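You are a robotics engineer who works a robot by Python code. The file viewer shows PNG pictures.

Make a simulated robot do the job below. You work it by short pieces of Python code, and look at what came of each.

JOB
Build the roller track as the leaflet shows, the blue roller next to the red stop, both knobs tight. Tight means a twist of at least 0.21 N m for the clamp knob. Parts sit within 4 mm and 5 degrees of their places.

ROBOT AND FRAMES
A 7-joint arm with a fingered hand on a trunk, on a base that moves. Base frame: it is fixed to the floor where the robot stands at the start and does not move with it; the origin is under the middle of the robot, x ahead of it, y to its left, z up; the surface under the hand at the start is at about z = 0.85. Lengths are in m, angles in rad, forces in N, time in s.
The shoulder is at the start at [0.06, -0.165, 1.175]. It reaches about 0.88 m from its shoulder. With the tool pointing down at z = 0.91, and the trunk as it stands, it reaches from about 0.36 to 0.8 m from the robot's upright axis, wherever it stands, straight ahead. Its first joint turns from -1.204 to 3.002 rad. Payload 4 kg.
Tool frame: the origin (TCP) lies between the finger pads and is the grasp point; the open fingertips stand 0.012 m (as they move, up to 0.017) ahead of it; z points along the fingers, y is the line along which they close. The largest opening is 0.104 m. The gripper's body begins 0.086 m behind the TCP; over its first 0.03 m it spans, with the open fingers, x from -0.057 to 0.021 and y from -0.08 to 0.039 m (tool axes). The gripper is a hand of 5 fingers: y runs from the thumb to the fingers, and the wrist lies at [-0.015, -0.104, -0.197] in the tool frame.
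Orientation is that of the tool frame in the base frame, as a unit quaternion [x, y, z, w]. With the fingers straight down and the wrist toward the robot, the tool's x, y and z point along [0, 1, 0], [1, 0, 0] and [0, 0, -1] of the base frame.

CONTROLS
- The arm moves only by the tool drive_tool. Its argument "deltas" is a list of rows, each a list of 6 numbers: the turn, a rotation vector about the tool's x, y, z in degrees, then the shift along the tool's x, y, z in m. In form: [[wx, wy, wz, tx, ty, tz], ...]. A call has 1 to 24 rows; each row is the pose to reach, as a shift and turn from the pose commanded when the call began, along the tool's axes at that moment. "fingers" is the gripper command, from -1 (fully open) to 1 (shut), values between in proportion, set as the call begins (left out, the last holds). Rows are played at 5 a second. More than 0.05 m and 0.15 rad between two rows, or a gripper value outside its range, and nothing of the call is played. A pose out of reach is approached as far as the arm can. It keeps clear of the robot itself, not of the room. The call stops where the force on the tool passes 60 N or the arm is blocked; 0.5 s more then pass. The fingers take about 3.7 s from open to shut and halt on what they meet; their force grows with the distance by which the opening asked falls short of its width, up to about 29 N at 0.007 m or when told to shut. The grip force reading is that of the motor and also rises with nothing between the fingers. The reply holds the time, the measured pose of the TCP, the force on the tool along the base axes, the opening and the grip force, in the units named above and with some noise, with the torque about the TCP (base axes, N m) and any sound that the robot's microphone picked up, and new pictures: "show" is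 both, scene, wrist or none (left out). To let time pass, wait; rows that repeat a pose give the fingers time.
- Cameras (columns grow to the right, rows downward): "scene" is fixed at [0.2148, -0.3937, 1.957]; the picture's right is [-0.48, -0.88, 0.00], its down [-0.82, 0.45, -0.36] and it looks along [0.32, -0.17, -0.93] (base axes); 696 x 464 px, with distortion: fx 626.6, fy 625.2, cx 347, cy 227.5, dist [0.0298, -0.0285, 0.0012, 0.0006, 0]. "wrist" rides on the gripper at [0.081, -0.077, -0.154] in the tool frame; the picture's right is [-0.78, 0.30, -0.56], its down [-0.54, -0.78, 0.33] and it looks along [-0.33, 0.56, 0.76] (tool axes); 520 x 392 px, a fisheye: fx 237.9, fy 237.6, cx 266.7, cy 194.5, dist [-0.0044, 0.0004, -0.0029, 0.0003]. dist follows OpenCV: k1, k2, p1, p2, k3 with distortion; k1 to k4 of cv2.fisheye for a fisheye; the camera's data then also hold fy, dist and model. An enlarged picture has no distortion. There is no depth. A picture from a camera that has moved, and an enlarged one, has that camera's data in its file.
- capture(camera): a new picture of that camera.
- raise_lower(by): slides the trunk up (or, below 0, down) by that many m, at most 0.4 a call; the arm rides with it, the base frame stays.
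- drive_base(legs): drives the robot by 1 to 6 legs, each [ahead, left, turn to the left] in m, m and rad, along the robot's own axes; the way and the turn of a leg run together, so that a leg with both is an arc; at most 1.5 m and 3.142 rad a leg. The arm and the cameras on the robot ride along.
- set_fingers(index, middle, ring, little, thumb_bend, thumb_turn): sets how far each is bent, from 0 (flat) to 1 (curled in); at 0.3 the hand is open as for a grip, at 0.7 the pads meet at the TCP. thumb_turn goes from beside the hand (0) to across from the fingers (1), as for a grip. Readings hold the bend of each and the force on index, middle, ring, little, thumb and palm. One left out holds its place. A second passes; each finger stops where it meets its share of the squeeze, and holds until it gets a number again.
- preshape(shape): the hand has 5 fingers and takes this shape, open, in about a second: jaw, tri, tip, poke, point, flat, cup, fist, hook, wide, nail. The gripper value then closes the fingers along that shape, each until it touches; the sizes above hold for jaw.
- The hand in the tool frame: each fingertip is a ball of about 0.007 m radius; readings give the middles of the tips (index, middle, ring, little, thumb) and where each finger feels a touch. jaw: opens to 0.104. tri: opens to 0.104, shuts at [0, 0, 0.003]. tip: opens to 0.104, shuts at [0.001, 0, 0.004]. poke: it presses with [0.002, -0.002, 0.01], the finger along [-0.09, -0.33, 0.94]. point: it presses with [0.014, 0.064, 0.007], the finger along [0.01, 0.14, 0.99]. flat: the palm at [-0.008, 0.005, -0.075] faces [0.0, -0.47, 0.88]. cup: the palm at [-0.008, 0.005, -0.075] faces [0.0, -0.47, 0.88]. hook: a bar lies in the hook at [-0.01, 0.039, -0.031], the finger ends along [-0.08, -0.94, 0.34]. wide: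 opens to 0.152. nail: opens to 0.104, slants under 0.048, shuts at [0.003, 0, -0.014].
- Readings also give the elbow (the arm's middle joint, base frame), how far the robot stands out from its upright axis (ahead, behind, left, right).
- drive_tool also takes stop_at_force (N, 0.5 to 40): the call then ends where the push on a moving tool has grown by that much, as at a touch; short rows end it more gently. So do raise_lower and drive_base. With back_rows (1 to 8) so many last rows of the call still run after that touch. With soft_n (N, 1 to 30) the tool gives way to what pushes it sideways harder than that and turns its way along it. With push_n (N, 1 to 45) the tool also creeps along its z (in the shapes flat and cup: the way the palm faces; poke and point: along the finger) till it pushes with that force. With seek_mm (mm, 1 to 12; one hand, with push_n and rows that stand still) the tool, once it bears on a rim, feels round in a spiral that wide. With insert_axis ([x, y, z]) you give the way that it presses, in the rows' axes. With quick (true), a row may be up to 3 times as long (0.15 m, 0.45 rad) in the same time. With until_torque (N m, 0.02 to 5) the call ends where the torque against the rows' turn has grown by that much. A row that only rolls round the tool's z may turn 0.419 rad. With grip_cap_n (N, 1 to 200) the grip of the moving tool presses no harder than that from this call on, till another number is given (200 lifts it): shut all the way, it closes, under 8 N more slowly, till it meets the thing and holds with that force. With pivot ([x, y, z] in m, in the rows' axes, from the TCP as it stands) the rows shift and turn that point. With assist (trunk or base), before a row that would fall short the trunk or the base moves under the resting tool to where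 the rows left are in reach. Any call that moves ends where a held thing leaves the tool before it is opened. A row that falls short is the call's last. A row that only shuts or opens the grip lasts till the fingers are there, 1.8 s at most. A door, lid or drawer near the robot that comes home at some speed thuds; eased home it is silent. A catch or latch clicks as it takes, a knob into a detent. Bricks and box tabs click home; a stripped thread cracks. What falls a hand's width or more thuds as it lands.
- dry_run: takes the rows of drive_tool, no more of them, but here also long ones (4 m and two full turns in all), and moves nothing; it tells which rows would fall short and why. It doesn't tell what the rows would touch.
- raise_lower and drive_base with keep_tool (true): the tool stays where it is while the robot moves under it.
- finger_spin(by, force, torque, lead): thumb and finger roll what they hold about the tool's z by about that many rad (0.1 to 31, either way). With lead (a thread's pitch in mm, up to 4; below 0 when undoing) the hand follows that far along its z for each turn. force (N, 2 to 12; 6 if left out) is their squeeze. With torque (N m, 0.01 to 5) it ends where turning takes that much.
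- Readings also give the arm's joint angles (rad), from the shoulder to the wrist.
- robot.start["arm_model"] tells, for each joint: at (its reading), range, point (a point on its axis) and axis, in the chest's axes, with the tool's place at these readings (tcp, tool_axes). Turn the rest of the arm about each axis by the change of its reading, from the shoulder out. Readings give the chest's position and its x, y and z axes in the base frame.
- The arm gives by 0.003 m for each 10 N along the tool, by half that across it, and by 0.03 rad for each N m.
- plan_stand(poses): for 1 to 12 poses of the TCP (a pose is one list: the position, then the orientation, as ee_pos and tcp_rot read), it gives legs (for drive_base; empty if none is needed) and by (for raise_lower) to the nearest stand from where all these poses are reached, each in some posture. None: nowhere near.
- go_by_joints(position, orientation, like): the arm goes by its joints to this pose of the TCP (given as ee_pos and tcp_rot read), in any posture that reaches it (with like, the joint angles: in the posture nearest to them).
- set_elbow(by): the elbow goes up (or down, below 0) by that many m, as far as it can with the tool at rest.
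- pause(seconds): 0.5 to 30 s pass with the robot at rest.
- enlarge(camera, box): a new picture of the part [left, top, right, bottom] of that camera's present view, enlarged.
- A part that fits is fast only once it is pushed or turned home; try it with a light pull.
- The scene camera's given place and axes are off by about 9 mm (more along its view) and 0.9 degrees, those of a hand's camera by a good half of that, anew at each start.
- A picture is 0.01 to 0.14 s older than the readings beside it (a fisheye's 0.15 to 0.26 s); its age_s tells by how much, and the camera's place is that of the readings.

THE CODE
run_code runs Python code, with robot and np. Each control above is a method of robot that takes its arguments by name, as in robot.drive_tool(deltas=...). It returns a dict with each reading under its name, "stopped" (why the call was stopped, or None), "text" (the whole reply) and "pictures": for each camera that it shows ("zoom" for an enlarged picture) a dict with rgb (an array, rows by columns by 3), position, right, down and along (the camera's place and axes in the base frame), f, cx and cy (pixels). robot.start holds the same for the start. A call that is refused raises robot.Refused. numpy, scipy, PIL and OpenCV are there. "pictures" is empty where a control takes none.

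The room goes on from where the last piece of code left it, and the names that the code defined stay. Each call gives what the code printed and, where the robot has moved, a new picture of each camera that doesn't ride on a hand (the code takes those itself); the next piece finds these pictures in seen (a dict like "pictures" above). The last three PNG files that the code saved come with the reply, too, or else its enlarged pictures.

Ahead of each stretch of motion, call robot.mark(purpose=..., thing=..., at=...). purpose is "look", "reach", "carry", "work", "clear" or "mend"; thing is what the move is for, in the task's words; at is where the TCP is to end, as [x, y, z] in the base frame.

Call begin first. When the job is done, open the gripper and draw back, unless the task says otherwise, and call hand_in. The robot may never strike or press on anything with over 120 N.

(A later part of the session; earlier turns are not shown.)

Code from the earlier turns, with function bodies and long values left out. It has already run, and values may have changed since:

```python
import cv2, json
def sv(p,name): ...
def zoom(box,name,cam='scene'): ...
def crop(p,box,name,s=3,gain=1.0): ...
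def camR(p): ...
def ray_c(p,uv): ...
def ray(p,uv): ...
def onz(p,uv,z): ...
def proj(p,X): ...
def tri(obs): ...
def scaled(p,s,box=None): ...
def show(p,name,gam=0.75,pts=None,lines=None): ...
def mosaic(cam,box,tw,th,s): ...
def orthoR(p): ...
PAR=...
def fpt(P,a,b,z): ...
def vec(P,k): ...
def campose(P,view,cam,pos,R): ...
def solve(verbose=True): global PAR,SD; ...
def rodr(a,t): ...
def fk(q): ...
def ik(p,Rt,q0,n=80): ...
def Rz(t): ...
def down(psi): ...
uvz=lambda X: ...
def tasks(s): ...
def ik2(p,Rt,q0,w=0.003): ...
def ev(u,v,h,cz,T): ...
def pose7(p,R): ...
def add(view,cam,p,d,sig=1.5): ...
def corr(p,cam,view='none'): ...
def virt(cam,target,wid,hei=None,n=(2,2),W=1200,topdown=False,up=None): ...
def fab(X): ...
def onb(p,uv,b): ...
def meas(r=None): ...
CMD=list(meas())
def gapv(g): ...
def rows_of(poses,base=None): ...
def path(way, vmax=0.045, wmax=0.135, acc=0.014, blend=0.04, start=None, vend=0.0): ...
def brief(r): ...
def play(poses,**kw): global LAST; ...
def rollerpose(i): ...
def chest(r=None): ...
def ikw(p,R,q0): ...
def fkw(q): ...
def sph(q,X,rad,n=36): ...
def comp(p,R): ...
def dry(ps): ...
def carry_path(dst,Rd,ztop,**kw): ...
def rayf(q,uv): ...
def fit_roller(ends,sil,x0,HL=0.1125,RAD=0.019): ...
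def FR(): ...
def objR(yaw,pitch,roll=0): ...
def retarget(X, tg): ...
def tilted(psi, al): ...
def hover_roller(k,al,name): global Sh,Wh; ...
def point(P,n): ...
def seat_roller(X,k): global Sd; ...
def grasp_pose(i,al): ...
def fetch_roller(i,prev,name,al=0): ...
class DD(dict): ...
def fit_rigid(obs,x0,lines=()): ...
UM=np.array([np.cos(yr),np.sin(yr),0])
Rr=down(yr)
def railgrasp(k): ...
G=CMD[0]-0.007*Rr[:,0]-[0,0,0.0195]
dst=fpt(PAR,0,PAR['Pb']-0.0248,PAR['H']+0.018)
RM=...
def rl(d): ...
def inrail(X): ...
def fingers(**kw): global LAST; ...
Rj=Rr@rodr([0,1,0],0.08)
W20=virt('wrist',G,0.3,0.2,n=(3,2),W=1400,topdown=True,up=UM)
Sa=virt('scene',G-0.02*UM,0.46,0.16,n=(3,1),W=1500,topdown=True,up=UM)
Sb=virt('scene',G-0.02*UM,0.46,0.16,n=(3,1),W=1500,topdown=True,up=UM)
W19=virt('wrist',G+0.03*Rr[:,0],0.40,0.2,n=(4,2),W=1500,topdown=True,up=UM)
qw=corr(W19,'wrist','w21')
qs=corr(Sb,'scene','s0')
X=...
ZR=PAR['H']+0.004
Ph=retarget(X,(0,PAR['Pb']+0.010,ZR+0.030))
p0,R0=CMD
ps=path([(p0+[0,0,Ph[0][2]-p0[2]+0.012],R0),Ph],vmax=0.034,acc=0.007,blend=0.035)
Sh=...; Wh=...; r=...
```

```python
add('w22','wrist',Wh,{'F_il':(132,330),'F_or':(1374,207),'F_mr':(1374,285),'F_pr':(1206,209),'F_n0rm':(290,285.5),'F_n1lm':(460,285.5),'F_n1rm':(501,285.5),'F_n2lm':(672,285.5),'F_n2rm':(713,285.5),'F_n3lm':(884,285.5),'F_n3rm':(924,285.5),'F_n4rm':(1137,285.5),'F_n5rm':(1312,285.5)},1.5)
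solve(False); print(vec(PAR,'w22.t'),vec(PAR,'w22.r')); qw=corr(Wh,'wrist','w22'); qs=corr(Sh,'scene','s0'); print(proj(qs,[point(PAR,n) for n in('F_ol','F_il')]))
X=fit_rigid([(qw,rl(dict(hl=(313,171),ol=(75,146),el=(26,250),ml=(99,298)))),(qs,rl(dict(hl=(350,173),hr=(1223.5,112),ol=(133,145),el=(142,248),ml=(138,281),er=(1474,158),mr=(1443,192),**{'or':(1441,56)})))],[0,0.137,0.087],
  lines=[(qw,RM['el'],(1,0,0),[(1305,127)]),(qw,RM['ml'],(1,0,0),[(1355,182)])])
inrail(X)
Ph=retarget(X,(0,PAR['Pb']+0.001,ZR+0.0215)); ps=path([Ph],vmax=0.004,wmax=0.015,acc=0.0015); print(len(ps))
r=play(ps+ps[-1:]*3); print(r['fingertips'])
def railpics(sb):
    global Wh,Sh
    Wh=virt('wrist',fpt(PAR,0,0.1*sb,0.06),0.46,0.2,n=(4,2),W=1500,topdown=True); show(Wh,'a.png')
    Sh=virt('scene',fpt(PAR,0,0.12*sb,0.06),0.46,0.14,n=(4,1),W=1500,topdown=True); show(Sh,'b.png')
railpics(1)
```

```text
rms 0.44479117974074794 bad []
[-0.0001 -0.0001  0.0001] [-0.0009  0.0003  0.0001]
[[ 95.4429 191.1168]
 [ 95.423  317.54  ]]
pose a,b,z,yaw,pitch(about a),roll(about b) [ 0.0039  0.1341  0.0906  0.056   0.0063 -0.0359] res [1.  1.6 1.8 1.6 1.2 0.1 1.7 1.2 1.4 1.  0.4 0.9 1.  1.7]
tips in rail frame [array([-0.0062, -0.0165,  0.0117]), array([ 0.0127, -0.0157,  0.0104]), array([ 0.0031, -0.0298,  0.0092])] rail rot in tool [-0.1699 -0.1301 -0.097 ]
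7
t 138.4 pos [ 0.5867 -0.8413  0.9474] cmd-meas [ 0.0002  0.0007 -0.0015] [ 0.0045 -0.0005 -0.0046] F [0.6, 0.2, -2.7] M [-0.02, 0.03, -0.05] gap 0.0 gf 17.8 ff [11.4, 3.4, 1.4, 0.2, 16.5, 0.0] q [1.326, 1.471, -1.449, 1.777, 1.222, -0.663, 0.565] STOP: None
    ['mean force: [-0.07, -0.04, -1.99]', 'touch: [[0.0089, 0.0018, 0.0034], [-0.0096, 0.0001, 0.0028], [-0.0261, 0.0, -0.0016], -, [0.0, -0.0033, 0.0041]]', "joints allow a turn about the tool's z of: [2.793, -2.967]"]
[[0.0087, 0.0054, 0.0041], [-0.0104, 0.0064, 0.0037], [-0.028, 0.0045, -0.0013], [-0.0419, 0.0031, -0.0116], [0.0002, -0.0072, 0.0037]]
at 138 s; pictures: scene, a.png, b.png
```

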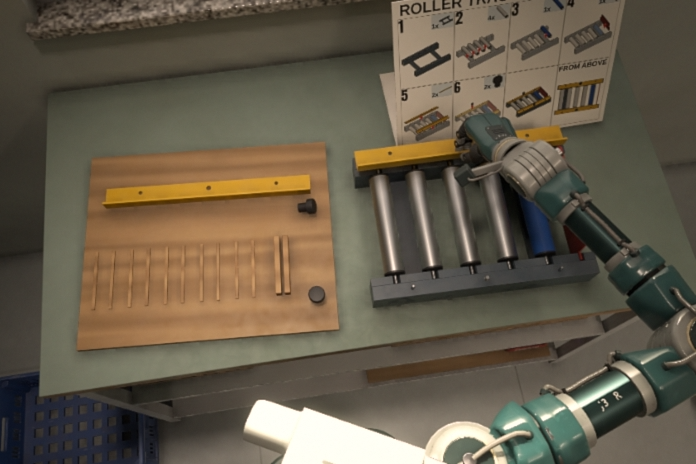

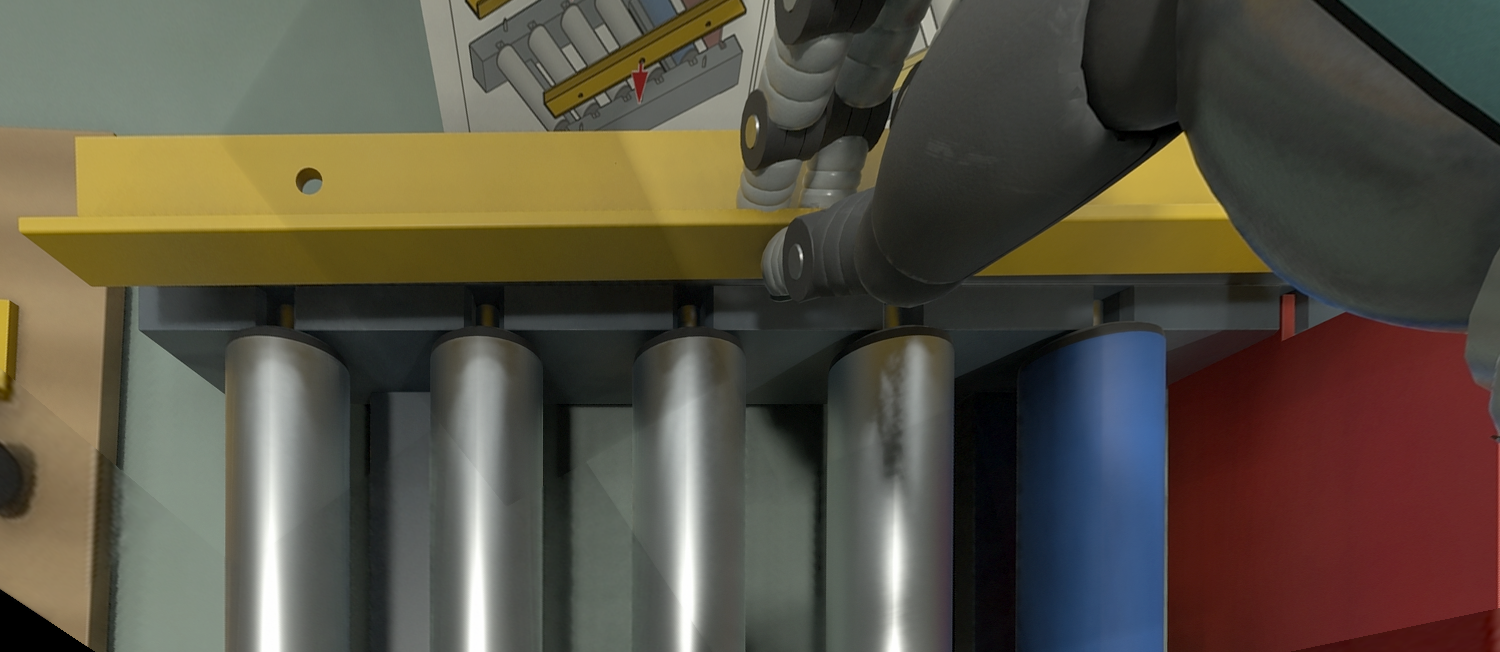

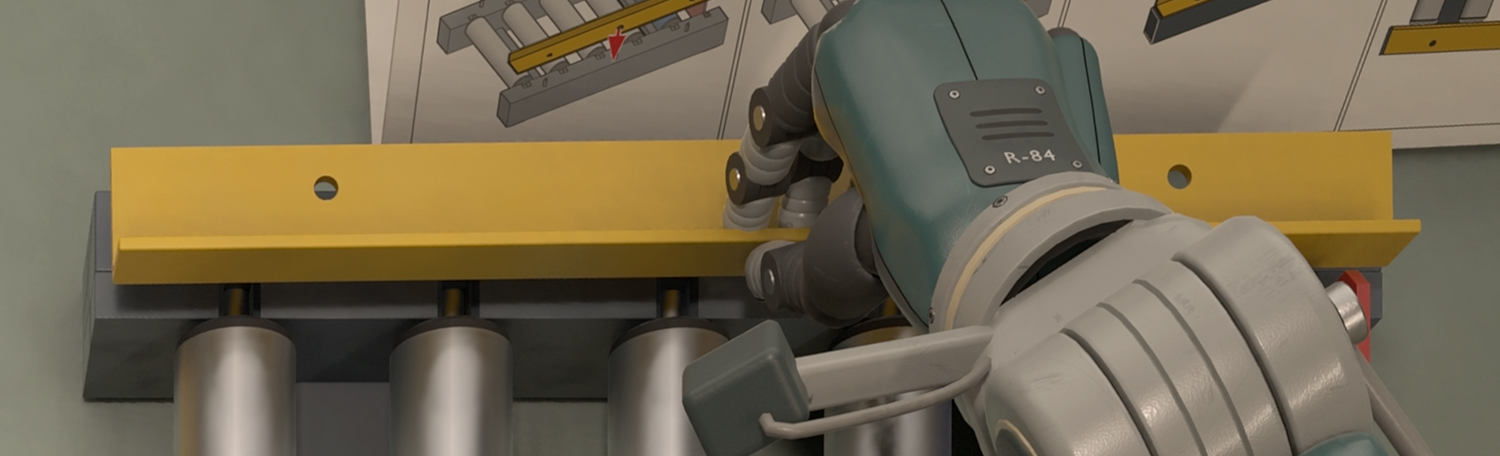

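```python
Wn=virt('wrist',fpt(PAR,0,-0.11,0.053),0.44,0.09,n=(4,1),W=1500,topdown=True); show(Wn,'a.png')
Wf=virt('wrist',fpt(PAR,-0.01,0.11,0.053),0.42,0.06,n=(5,1),W=1500,topdown=True); show(Wf,'b.png',0.45)
```

```text
at 138 s; pictures: a.png, b.png
```

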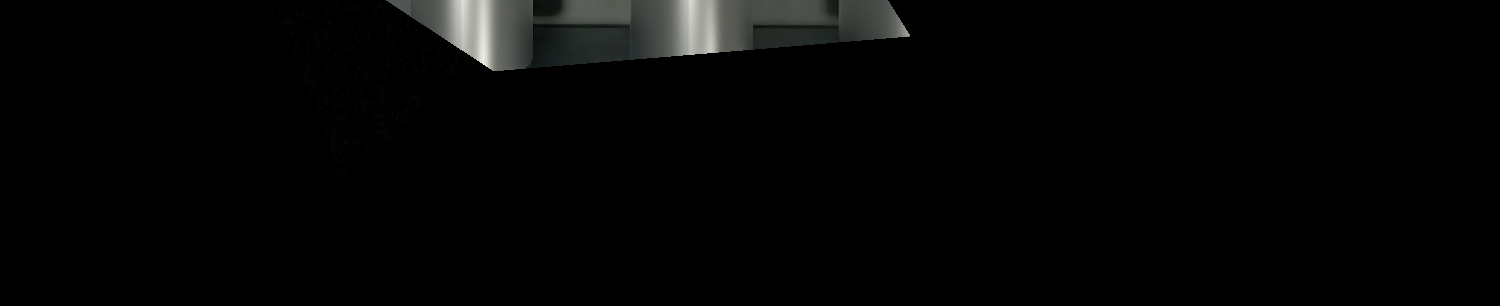

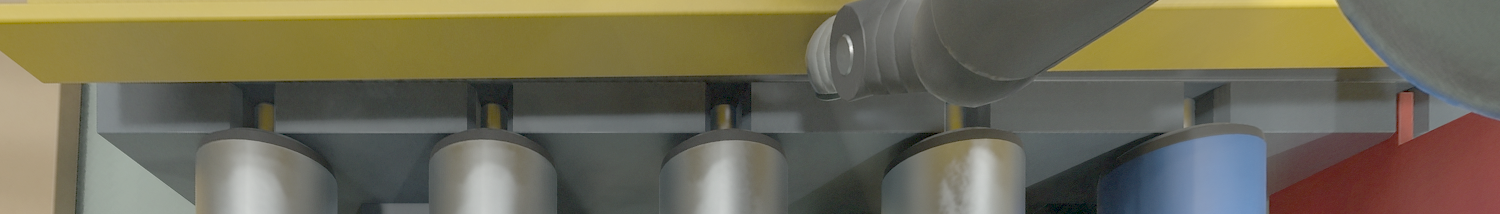

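```python
add('w23','wrist',Wf,{'F_il':(97,134),'F_n0rm':(275,83),'F_n1lm':(467,83),'F_n1rm':(513,83),'F_n2lm':(706,82.5),'F_n2rm':(751,82.5),'F_n4rm':(1229,82),'F_n4lm':(1183,82),'F_n5li':(1396,132)},1.5)
solve(False); print(vec(PAR,'w23.t'),vec(PAR,'w23.r')); qw=corr(Wh,'wrist','w23'); qs=corr(Sh,'scene','s0'); print(proj(qs,[point(PAR,n) for n in('F_ol','F_il')]))
ow=(qw,rl(dict(hl=(309,181),ol=(76,137),el=(19,232),ml=(92,286)))); os_=(qs,rl(dict(hl=(326,188),hr=(1180,177),ol=(111,148),el=(119,251),ml=(113,284),er=(1421,232),mr=(1392,266),**{'or':(1391,132)})))
ln=[(qw,RM['el'],(1,0,0),[(1225,219)]),(qw,RM['ml'],(1,0,0),[(1270,272)])]
X=fit_rigid([ow,os_],[0,0.128,0.08],lines=ln); inrail(X)
Xw=fit_rigid([ow],X,lines=ln); Xs=fit_rigid([os_],X)
```

```text
rms 0.4408542454239364 bad []
[-0.0007  0.0008  0.0009] [-0.0001  0.0002 -0.0002]
[[ 95.4556 191.7083]
 [ 95.4342 318.0935]]
pose a,b,z,yaw,pitch(about a),roll(about b) [-0.0016  0.13    0.0775  0.0178  0.0055  0.0099] res [0.1 0.3 0.3 0.2 0.1 0.2 0.1 0.5 0.3 0.4 1.  0.5 0.2 0.1]
tips in rail frame [array([-0.0086, -0.02  ,  0.0126]), array([ 0.0103, -0.0171,  0.011 ]), array([ 0.0009, -0.0316,  0.0099])] rail rot in tool [-0.1655 -0.1177 -0.0913]
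pose a,b,z,yaw,pitch(about a),roll(about b) [-0.0018  0.1306  0.0766  0.0189  0.0072  0.0134] res [0.1 0.1 0.  0.1 0.  0. ]
pose a,b,z,yaw,pitch(about a),roll(about b) [-0.0017  0.1298  0.0776  0.0184  0.0019  0.0094] res [0.1 0.2 0.3 0.3 0.1 0.4 0.9 0.5]
at 138 s; pictures: none, as the robot has not moved
```

```python
Ph=retarget(X,(0,PAR['Pb'],0.0748)); ps=path([Ph],vmax=0.002,wmax=0.007,acc=0.001); print(len(ps))
r=play(ps+ps[-1:]*3); print(r['fingertips'])
railpics(1)
```

```text
5
t 140.4 pos [ 0.584  -0.8413  0.9442] cmd-meas [ 0.0001  0.0007 -0.0008] [-0.0057 -0.001  -0.0045] F [0.4, 0.6, -1.5] M [-0.09, 0.04, 0.0] gap 0.0 gf 18.1 ff [10.5, 3.4, 1.5, 0.6, 15.9, 0.1] q [1.321, 1.475, -1.45, 1.785, 1.201, -0.674, 0.597] STOP: None
    ['mean force: [-0.03, 0.06, -2.32]', 'touch: [[0.0104, 0.0002, 0.0033], [-0.0091, 0.0006, 0.0026], [-0.0281, 0.0003, -0.0006], [-0.0422, 0.0014, -0.0068], [0.0035, -0.0039, 0.0046]]', "joints allow a turn about the tool's z of: [2.793, -2.967]"]
[[0.0102, 0.0048, 0.0028], [-0.0099, 0.0052, 0.004], [-0.0277, 0.0065, -0.0003], [-0.0419, 0.0031, -0.0116], [0.0032, -0.0092, 0.0038]]
at 140 s; pictures: scene, a.png, b.png
```

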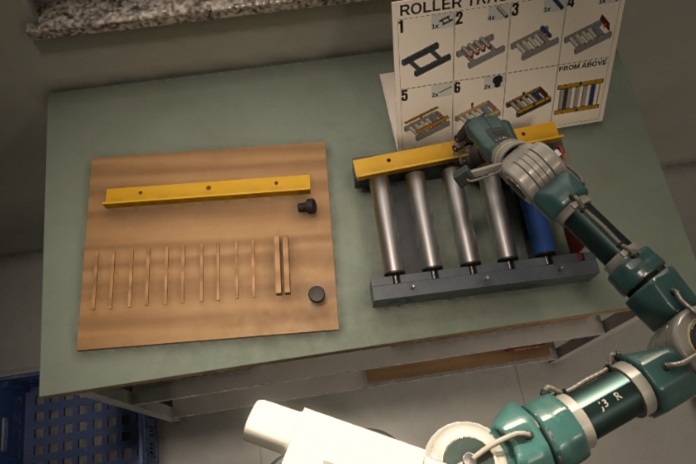

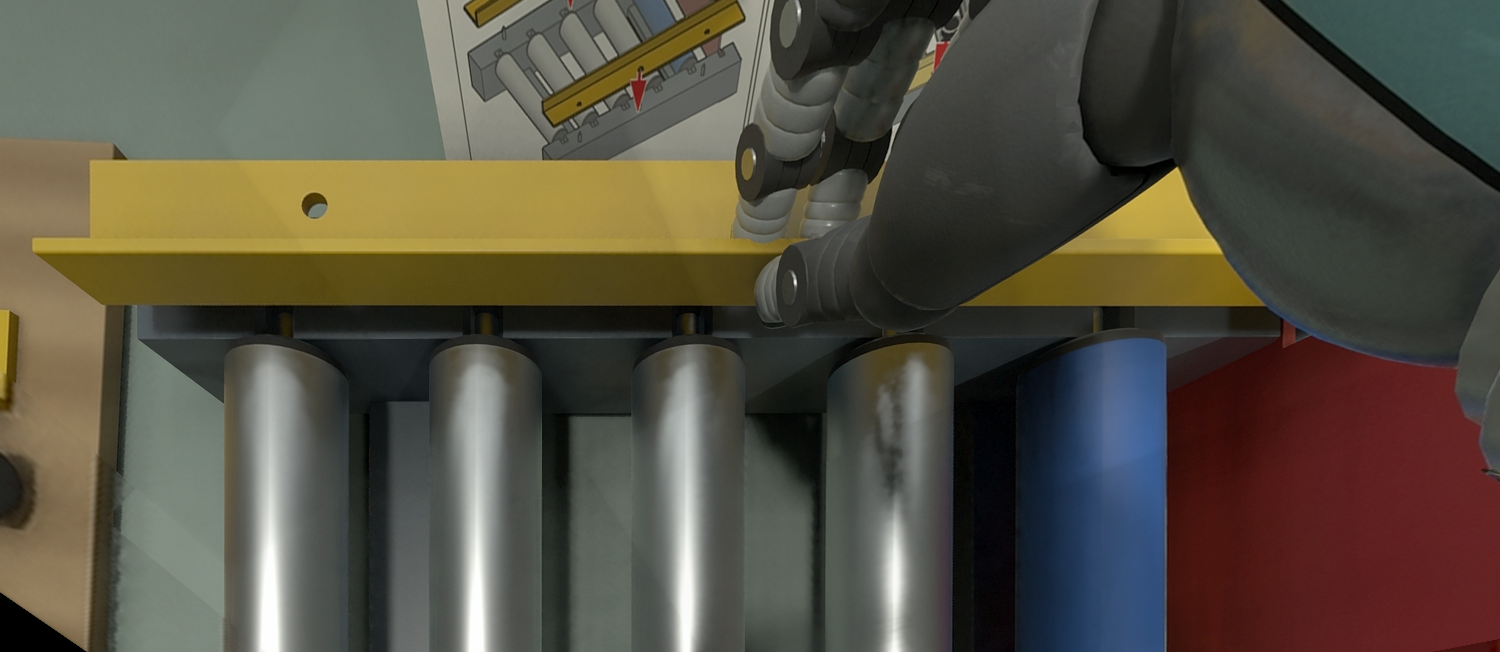

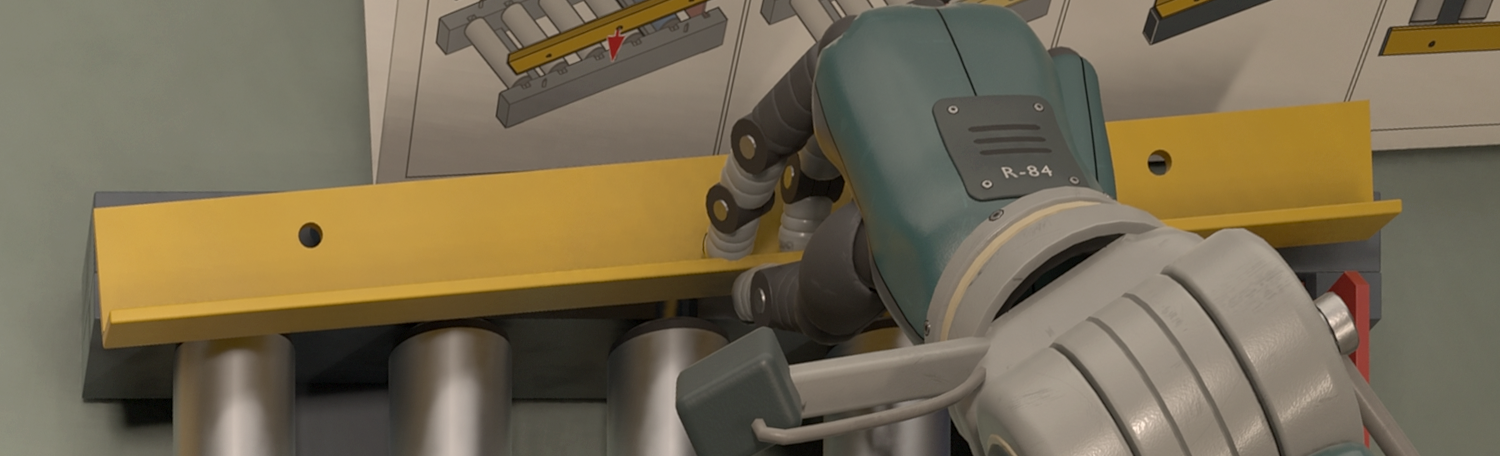

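```python
def holes(q):
    hsv=cv2.cvtColor(q['rgb'],cv2.COLOR_RGB2HSV); m=((hsv[...,0]>14)&(hsv[...,0]<35)&(hsv[...,1]>140))
    v=hsv[...,2].astype(float); ref=cv2.medianBlur(hsv[...,2],61).astype(float); m=m&(v>0.82*ref)
    n,lab,st,cen=cv2.connectedComponentsWithStats((~m).astype(np.uint8))
    return [tuple(cen[i]) for i in range(1,n) if 250<st[i,4]<1100 and 0.7<st[i,2]/st[i,3]<1.4 and st[i,4]>0.6*st[i,2]*st[i,3]]
def railquick(sb,z):
    out=[]
    for a in(-0.13,0.13):
        q=corr(virt('scene',fpt(PAR,a,sb*0.127,z),0.10,0.08,n=(1,1),W=330,topdown=True),'scene','s0'); h=holes(q)
        out.append(fab(onz(q,h[0],PAR['Z0']+z))[:2]-[a,sb*PAR['Pb']] if len(h)==1 else np.array([np.nan]*2))
    return np.array(out)*1000
print(holes(Sh)); print(railquick(1,0.075).ravel())
for i in range(3):
    r=robot.pause(seconds=0.5); LAST=r; print(r['time'],railquick(1,0.075).ravel(),r['finger forces'],[r['fingertips'][k] for k in(0,1,2,4)],r['mean force'])
railpics(1)
```

```text
[(np.float64(1159.053846153846), np.float64(162.07115384615383)), (np.float64(310.032196969697), np.float64(234.78598484848484))]
[ -5.8767 -12.1011  -7.1331  10.145 ]
140.9 [-1.2536  1.0789 -1.6564 -3.061 ] [10.7, 3.8, 1.0, 0.1, 15.3, 0.1] [[0.0072, 0.0054, 0.0037], [-0.0097, 0.0058, 0.0038], [-0.0278, 0.0053, 0.0005], [0.001, -0.0067, 0.0037]] [-0.16, -0.33, -2.34]
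141.4 [-0.1882  2.2732 -0.6595 -3.3958] [9.8, 4.1, 0.8, 0.0, 14.6, 0.0] [[0.0038, 0.0074, 0.0032], [-0.0097, 0.0058, 0.0038], [-0.0278, 0.0053, 0.0005], [0.001, -0.0067, 0.0037]] [0.2, 0.05, -2.02]
141.9 [-0.6477  2.3739 -0.9939 -3.2294] [9.9, 4.7, 1.1, 0.1, 15.4, 0.1] [[0.0038, 0.007, 0.0045], [-0.0097, 0.0058, 0.0038], [-0.0278, 0.0053, 0.0005], [0.001, -0.0067, 0.0037]] [0.34, 0.18, -1.98]
at 142 s; pictures: scene, a.png, b.png
```

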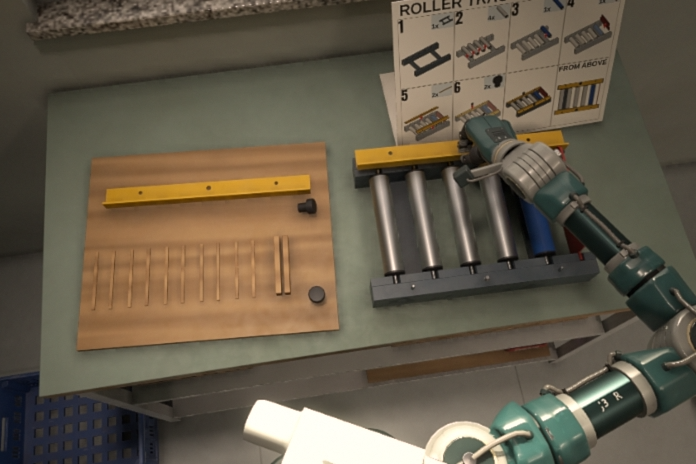

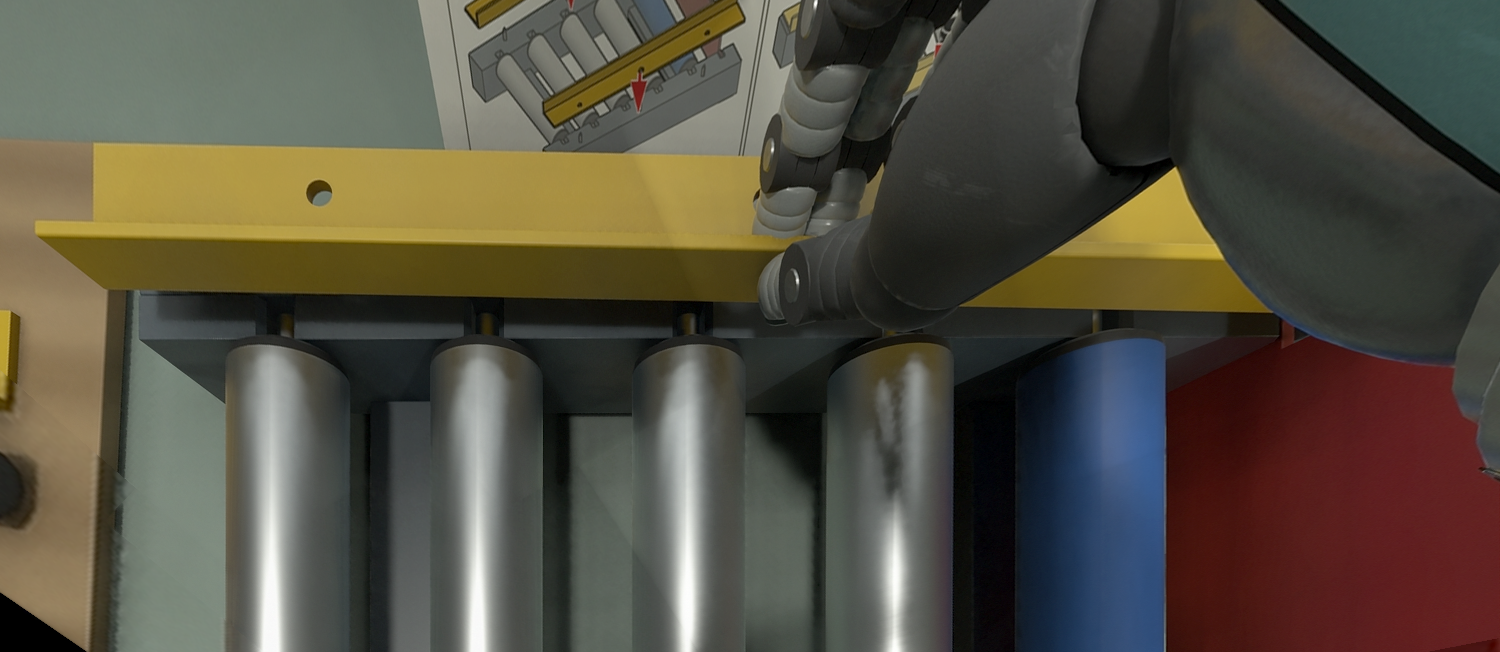

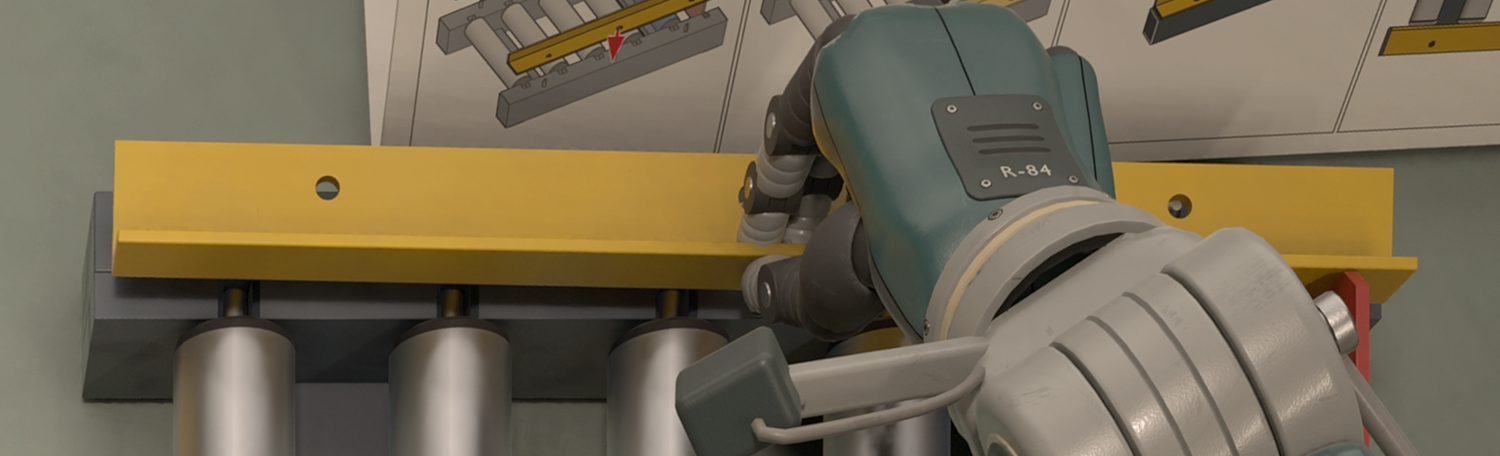

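```python
add('w24','wrist',Wh,{'F_il':(139,340),'F_n5li':(1279,338)},1.5)
solve(False); qw=corr(Wh,'wrist','w24'); qs=corr(Sh,'scene','s0')
ow=(qw,rl(dict(hl=(319,193),ol=(94,143),el=(35,235),ml=(107,289)))); os_=(qs,rl(dict(hl=(327.5,187.5),hr=(1179.5,206),ol=(115,141),el=(118,243),ml=(112,276),er=(1418,269),mr=(1388,303),**{'or':(1393,169)})))
ln=[(qw,RM['el'],(1,0,0),[(1222,259)]),(qw,RM['ml'],(1,0,0),[(1268,313)])]
X=fit_rigid([ow,os_],[0,0.128,0.08],lines=ln); inrail(X)
Xs=fit_rigid([os_],X)
print('stop edge',fab(onz(qs,(1350,272),PAR['Z0']+0.0147+0.0823-0.009)))
Z=virt('scene',fpt(PAR,0.155,0.115,0.07),0.11,0.07,n=(1,1),W=1100,topdown=True); show(Z,'a.png',0.6)
```

```text
rms 0.4401688705160223 bad []
pose a,b,z,yaw,pitch(about a),roll(about b) [-0.0004  0.1273  0.0742 -0.0195  0.0079  0.0038] res [0.1 0.3 0.  0.4 0.1 0.3 0.1 0.2 0.1 0.3 0.8 0.4 0.  0.2]
tips in rail frame [array([-0.0034, -0.018 ,  0.0117]), array([ 0.0101, -0.0176,  0.0106]), array([ 0.0009, -0.0312,  0.01  ])] rail rot in tool [-0.152  -0.1283 -0.1124]
pose a,b,z,yaw,pitch(about a),roll(about b) [-0.0004  0.1271  0.0746 -0.0187  0.0016  0.0049] res [0.2 0.3 0.2 0.3 0.1 0.2 0.7 0.3]
stop edge [0.1751 0.0975 0.088 ]
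at 142 s; pictures: a.png
```

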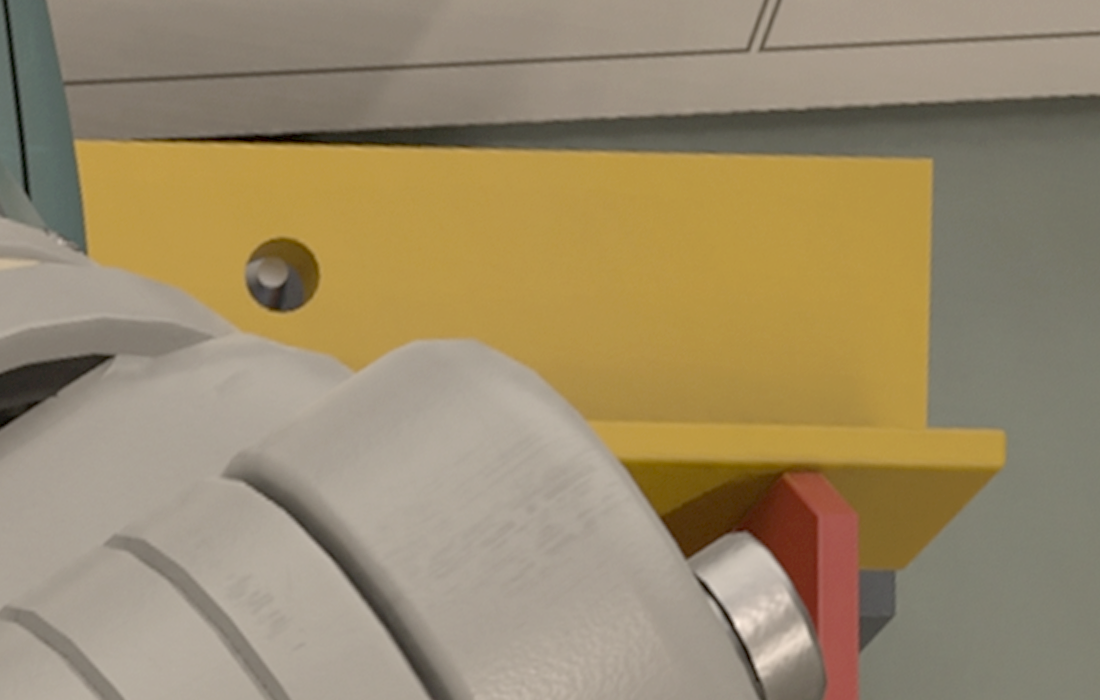

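```python
def align_rail(X,sb,z,tries=3,tol=1.4):
    for it in range(tries):
        Ph=retarget(X,(0,sb*PAR['Pb'],z)); ps=path([Ph],vmax=0.002,wmax=0.008,acc=0.0015)
        r=play(ps+ps[-1:]); e=railquick(sb,z); print('holes off by',e.ravel())
        if np.isnan(e).any(): return False
        if np.linalg.norm(e,axis=1).max()<tol: return True
        if np.abs(e).max()>6: return False
        m=e.mean(0)/1000; X=np.array([m[0],sb*PAR['Pb']+m[1],z,(e[1,1]-e[0,1])/260,0,0])
    return False
if align_rail(X,1,0.0742):
    p0,R0=CMD
    r=play([(p0-[0,0,d],R0) for d in(0.003,0.006,0.008,0.008)],stop_at_force=6); print(railquick(1,0.0662).ravel())
railpics(1)
```

```text
t 143.0 pos [ 0.5841 -0.8411  0.9433] cmd-meas [-0.0001 -0.0004  0.0003] [-0.0012  0.0008 -0.0049] F [0.5, -0.4, -2.6] M [-0.01, 0.05, 0.03] gap 0.0 gf 18.1 ff [10.2, 4.4, 0.6, 0.1, 15.4, 0.1] q [1.323, 1.471, -1.447, 1.773, 1.234, -0.677, 0.548] STOP: None
    ['touch: [[0.0052, 0.0044, 0.0035], [-0.0098, 0.0008, 0.0038], [-0.0262, 0.0003, -0.0008], -, [-0.0004, -0.0024, 0.0043]]', "joints allow a turn about the tool's z of: [2.793, -2.967]"]
holes off by [-0.8336  1.2654     nan     nan]
at 143 s; pictures: scene, a.png, b.png
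```

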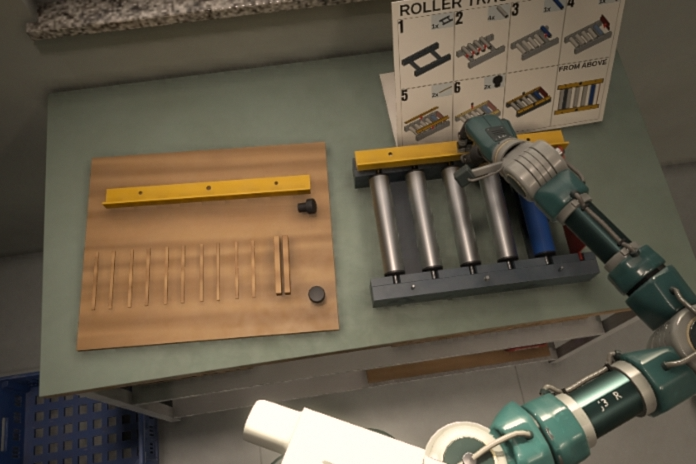

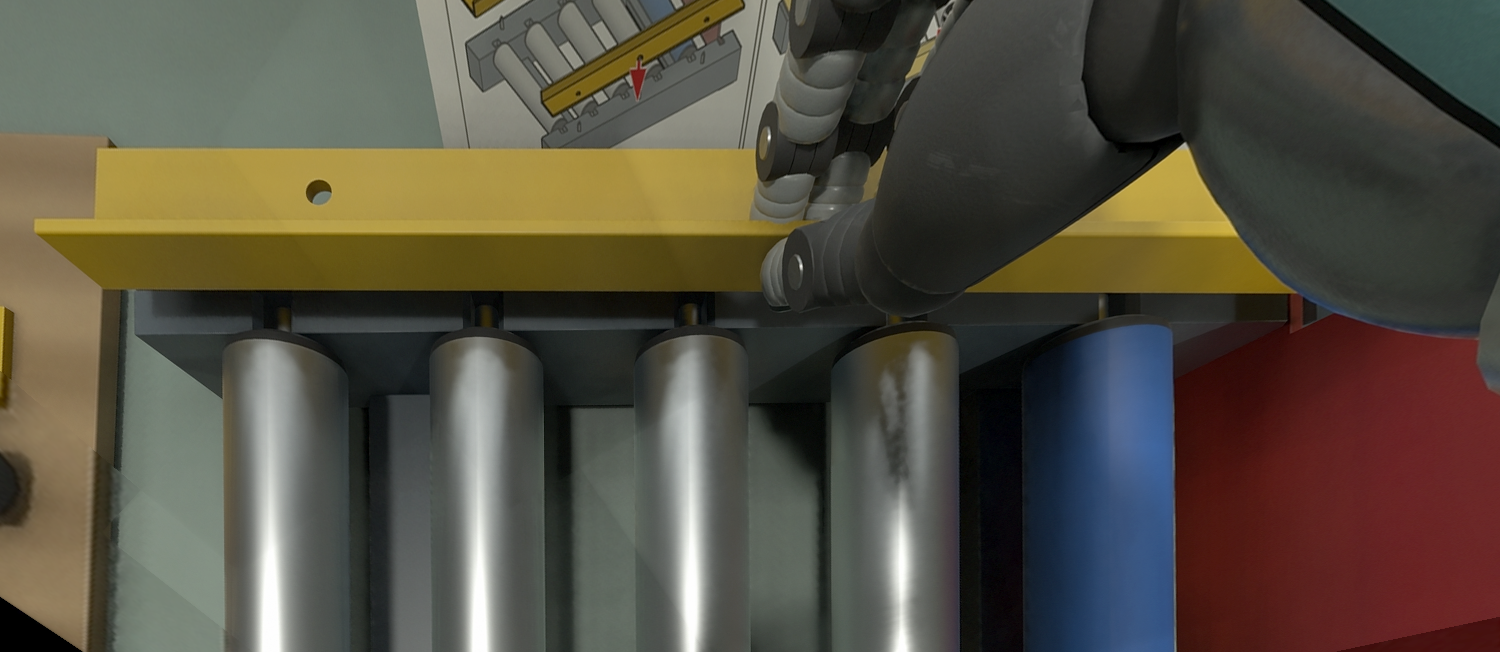

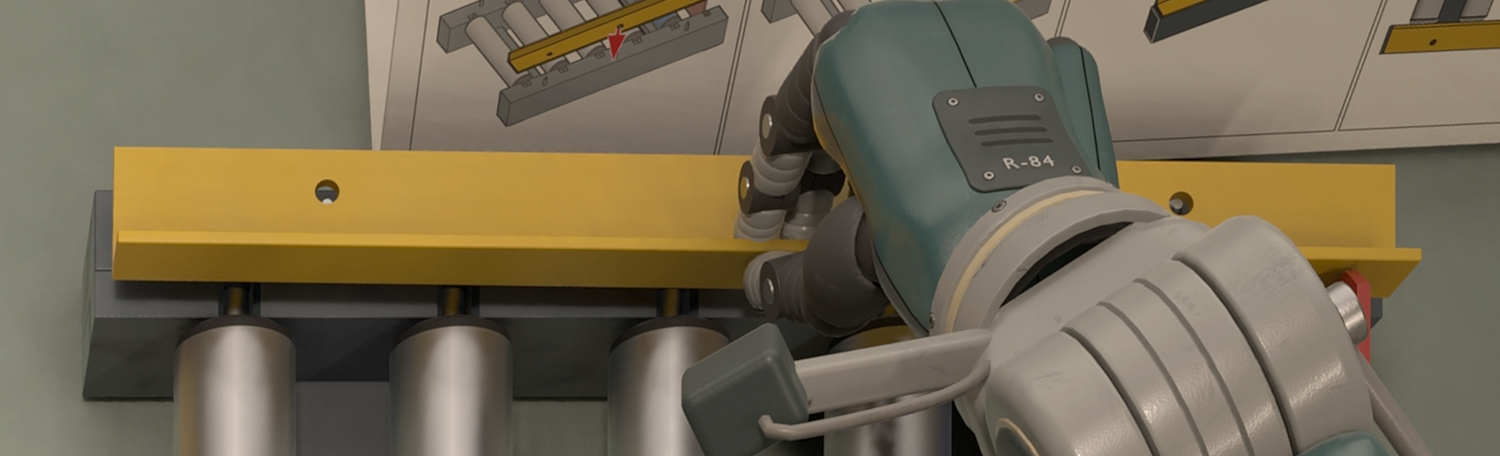

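```python
qs=corr(Sh,'scene','s0')
os_=(qs,rl(dict(hl=(327,191.5),hr=(1181.5,203),ol=(115,147),el=(117,243),ml=(112,279),er=(1422,261),mr=(1390,297),**{'or':(1394,165)})))
Xs=fit_rigid([os_],X)
Xc=Xs.copy(); m=(fab(onz(qs,(327,191.5),PAR['Z0']+0.0735))+fab(onz(qs,(1181.5,203),PAR['Z0']+0.0735)))/2; print(m); Xc[:3]=m; Xc[4]=0; Xc[5]=0
P=[retarget(Xc,(0,PAR['Pb'],z)) for z in(0.0735,0.0735,0.072,0.0695,0.067,0.0655,0.0655)]
r=play(P,stop_at_force=6); print(railquick(1,0.0655).ravel())
railpics(1)
```

```text
pose a,b,z,yaw,pitch(about a),roll(about b) [-0.0004  0.1274  0.0731 -0.0166 -0.0357 -0.0045] res [0.1 0.  0.2 0.3 0.1 0.1 0.2 0.3]
[-0.0004  0.1272  0.0735]
t 144.6 pos [ 0.5846 -0.8419  0.9344] cmd-meas [-0.0006 -0.0004  0.0012] [-0.0065 -0.0011  0.0039] F [-0.4, -0.6, -2.4] M [0.0, 0.01, 0.02] gap 0.0 gf 18.7 ff [10.2, 4.8, 0.9, 0.0, 15.7, 0.0] q [1.307, 1.464, -1.454, 1.761, 1.239, -0.653, 0.534] STOP: None
    ['touch: [[0.0029, 0.0027, 0.0025], [-0.0098, 0.0008, 0.0027], [-0.026, -0.0002, -0.0005], -, [-0.0003, -0.0021, 0.0037]]', "joints allow a turn about the tool's z of: [2.793, -2.967]"]
[-0.6796 -0.7508     nan     nan]
at 145 s; pictures: scene, a.png, b.png
```

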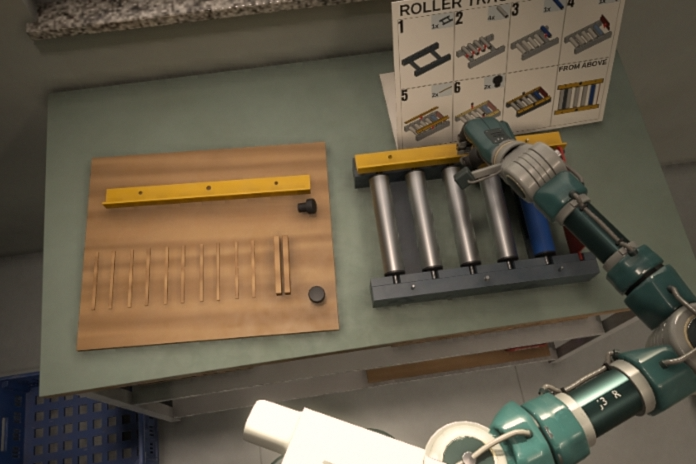

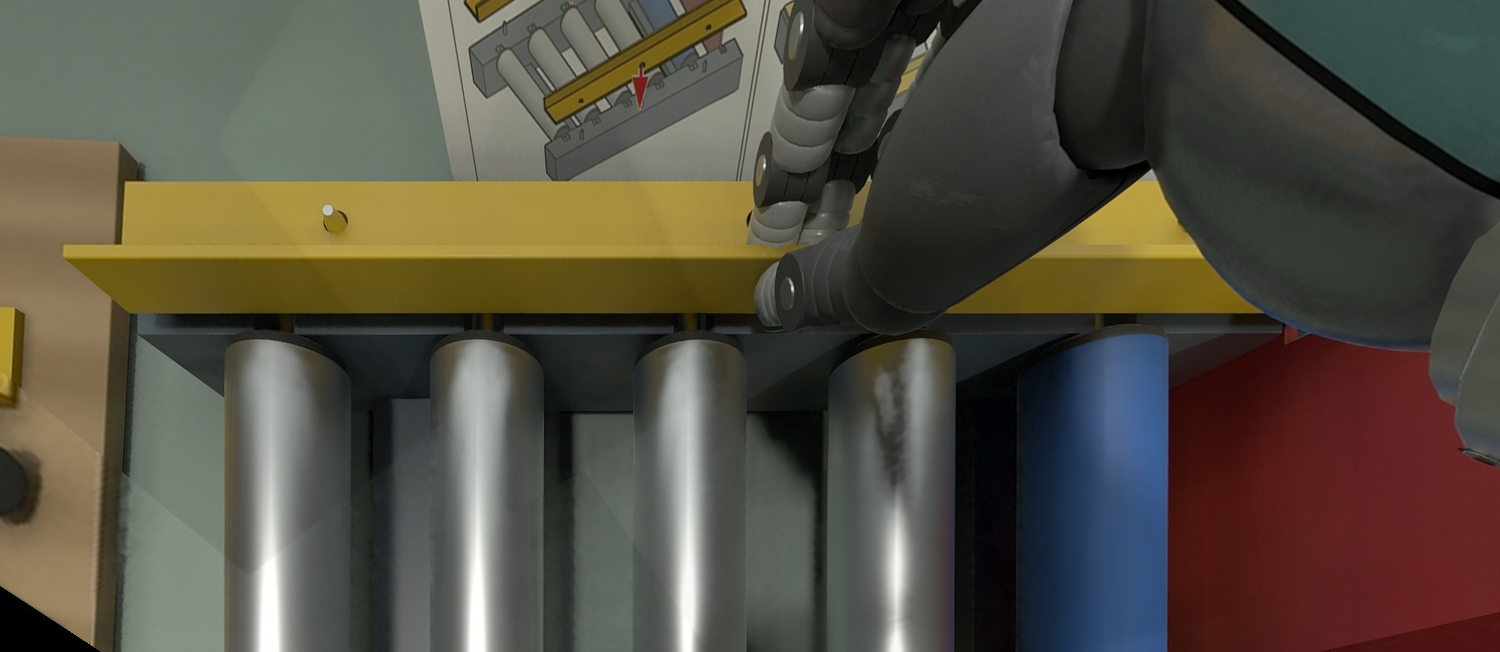

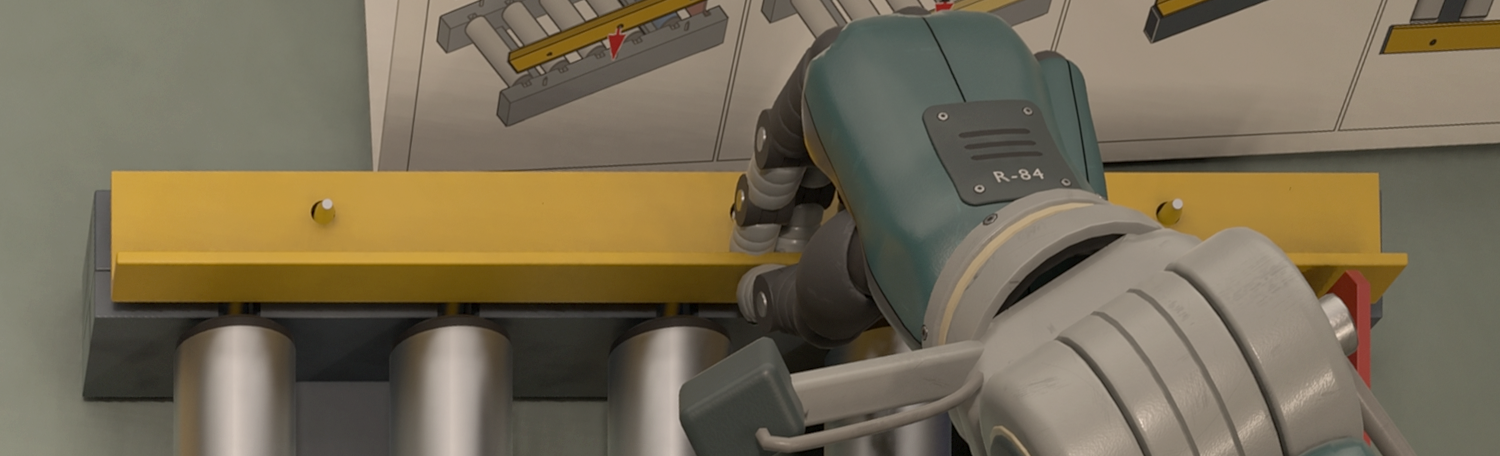

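```python
p0,R0=CMD
r=play([(p0-[0,0,d],R0) for d in(0.002,0.004,0.006,0.0075,0.009,0.009,0.009)],stop_at_force=7)
railpics(1)
qs=corr(Sh,'scene','s0'); show(qs,'b.png',pts=proj(qs,[fpt(PAR,m[0],PAR['Pb']+m[1],ZR+m[2]) for m in RM.values()]))
```

```text
t 146.5 pos [ 0.5831 -0.8441  0.928 ] cmd-meas [ 0.0009  0.0018 -0.0014] [-0.0039 -0.0014  0.0057] F [-0.7, -1.8, 1.0] M [-0.02, 0.03, 0.0] gap 0.0 gf 17.8 ff [11.2, 4.1, 1.4, 0.0, 16.6, 0.0] q [1.293, 1.463, -1.461, 1.756, 1.223, -0.634, 0.546] STOP: None
    ['mean force: [-0.64, -0.37, -1.2]', 'touch: [[0.0087, 0.0028, 0.0032], [-0.0103, -0.0001, 0.0024], [-0.0259, -0.0014, -0.001], -, [0.0007, -0.0023, 0.004]]', "joints allow a turn about the tool's z of: [2.793, -0.175]"]
at 146 s; pictures: scene, a.png, b.png
```

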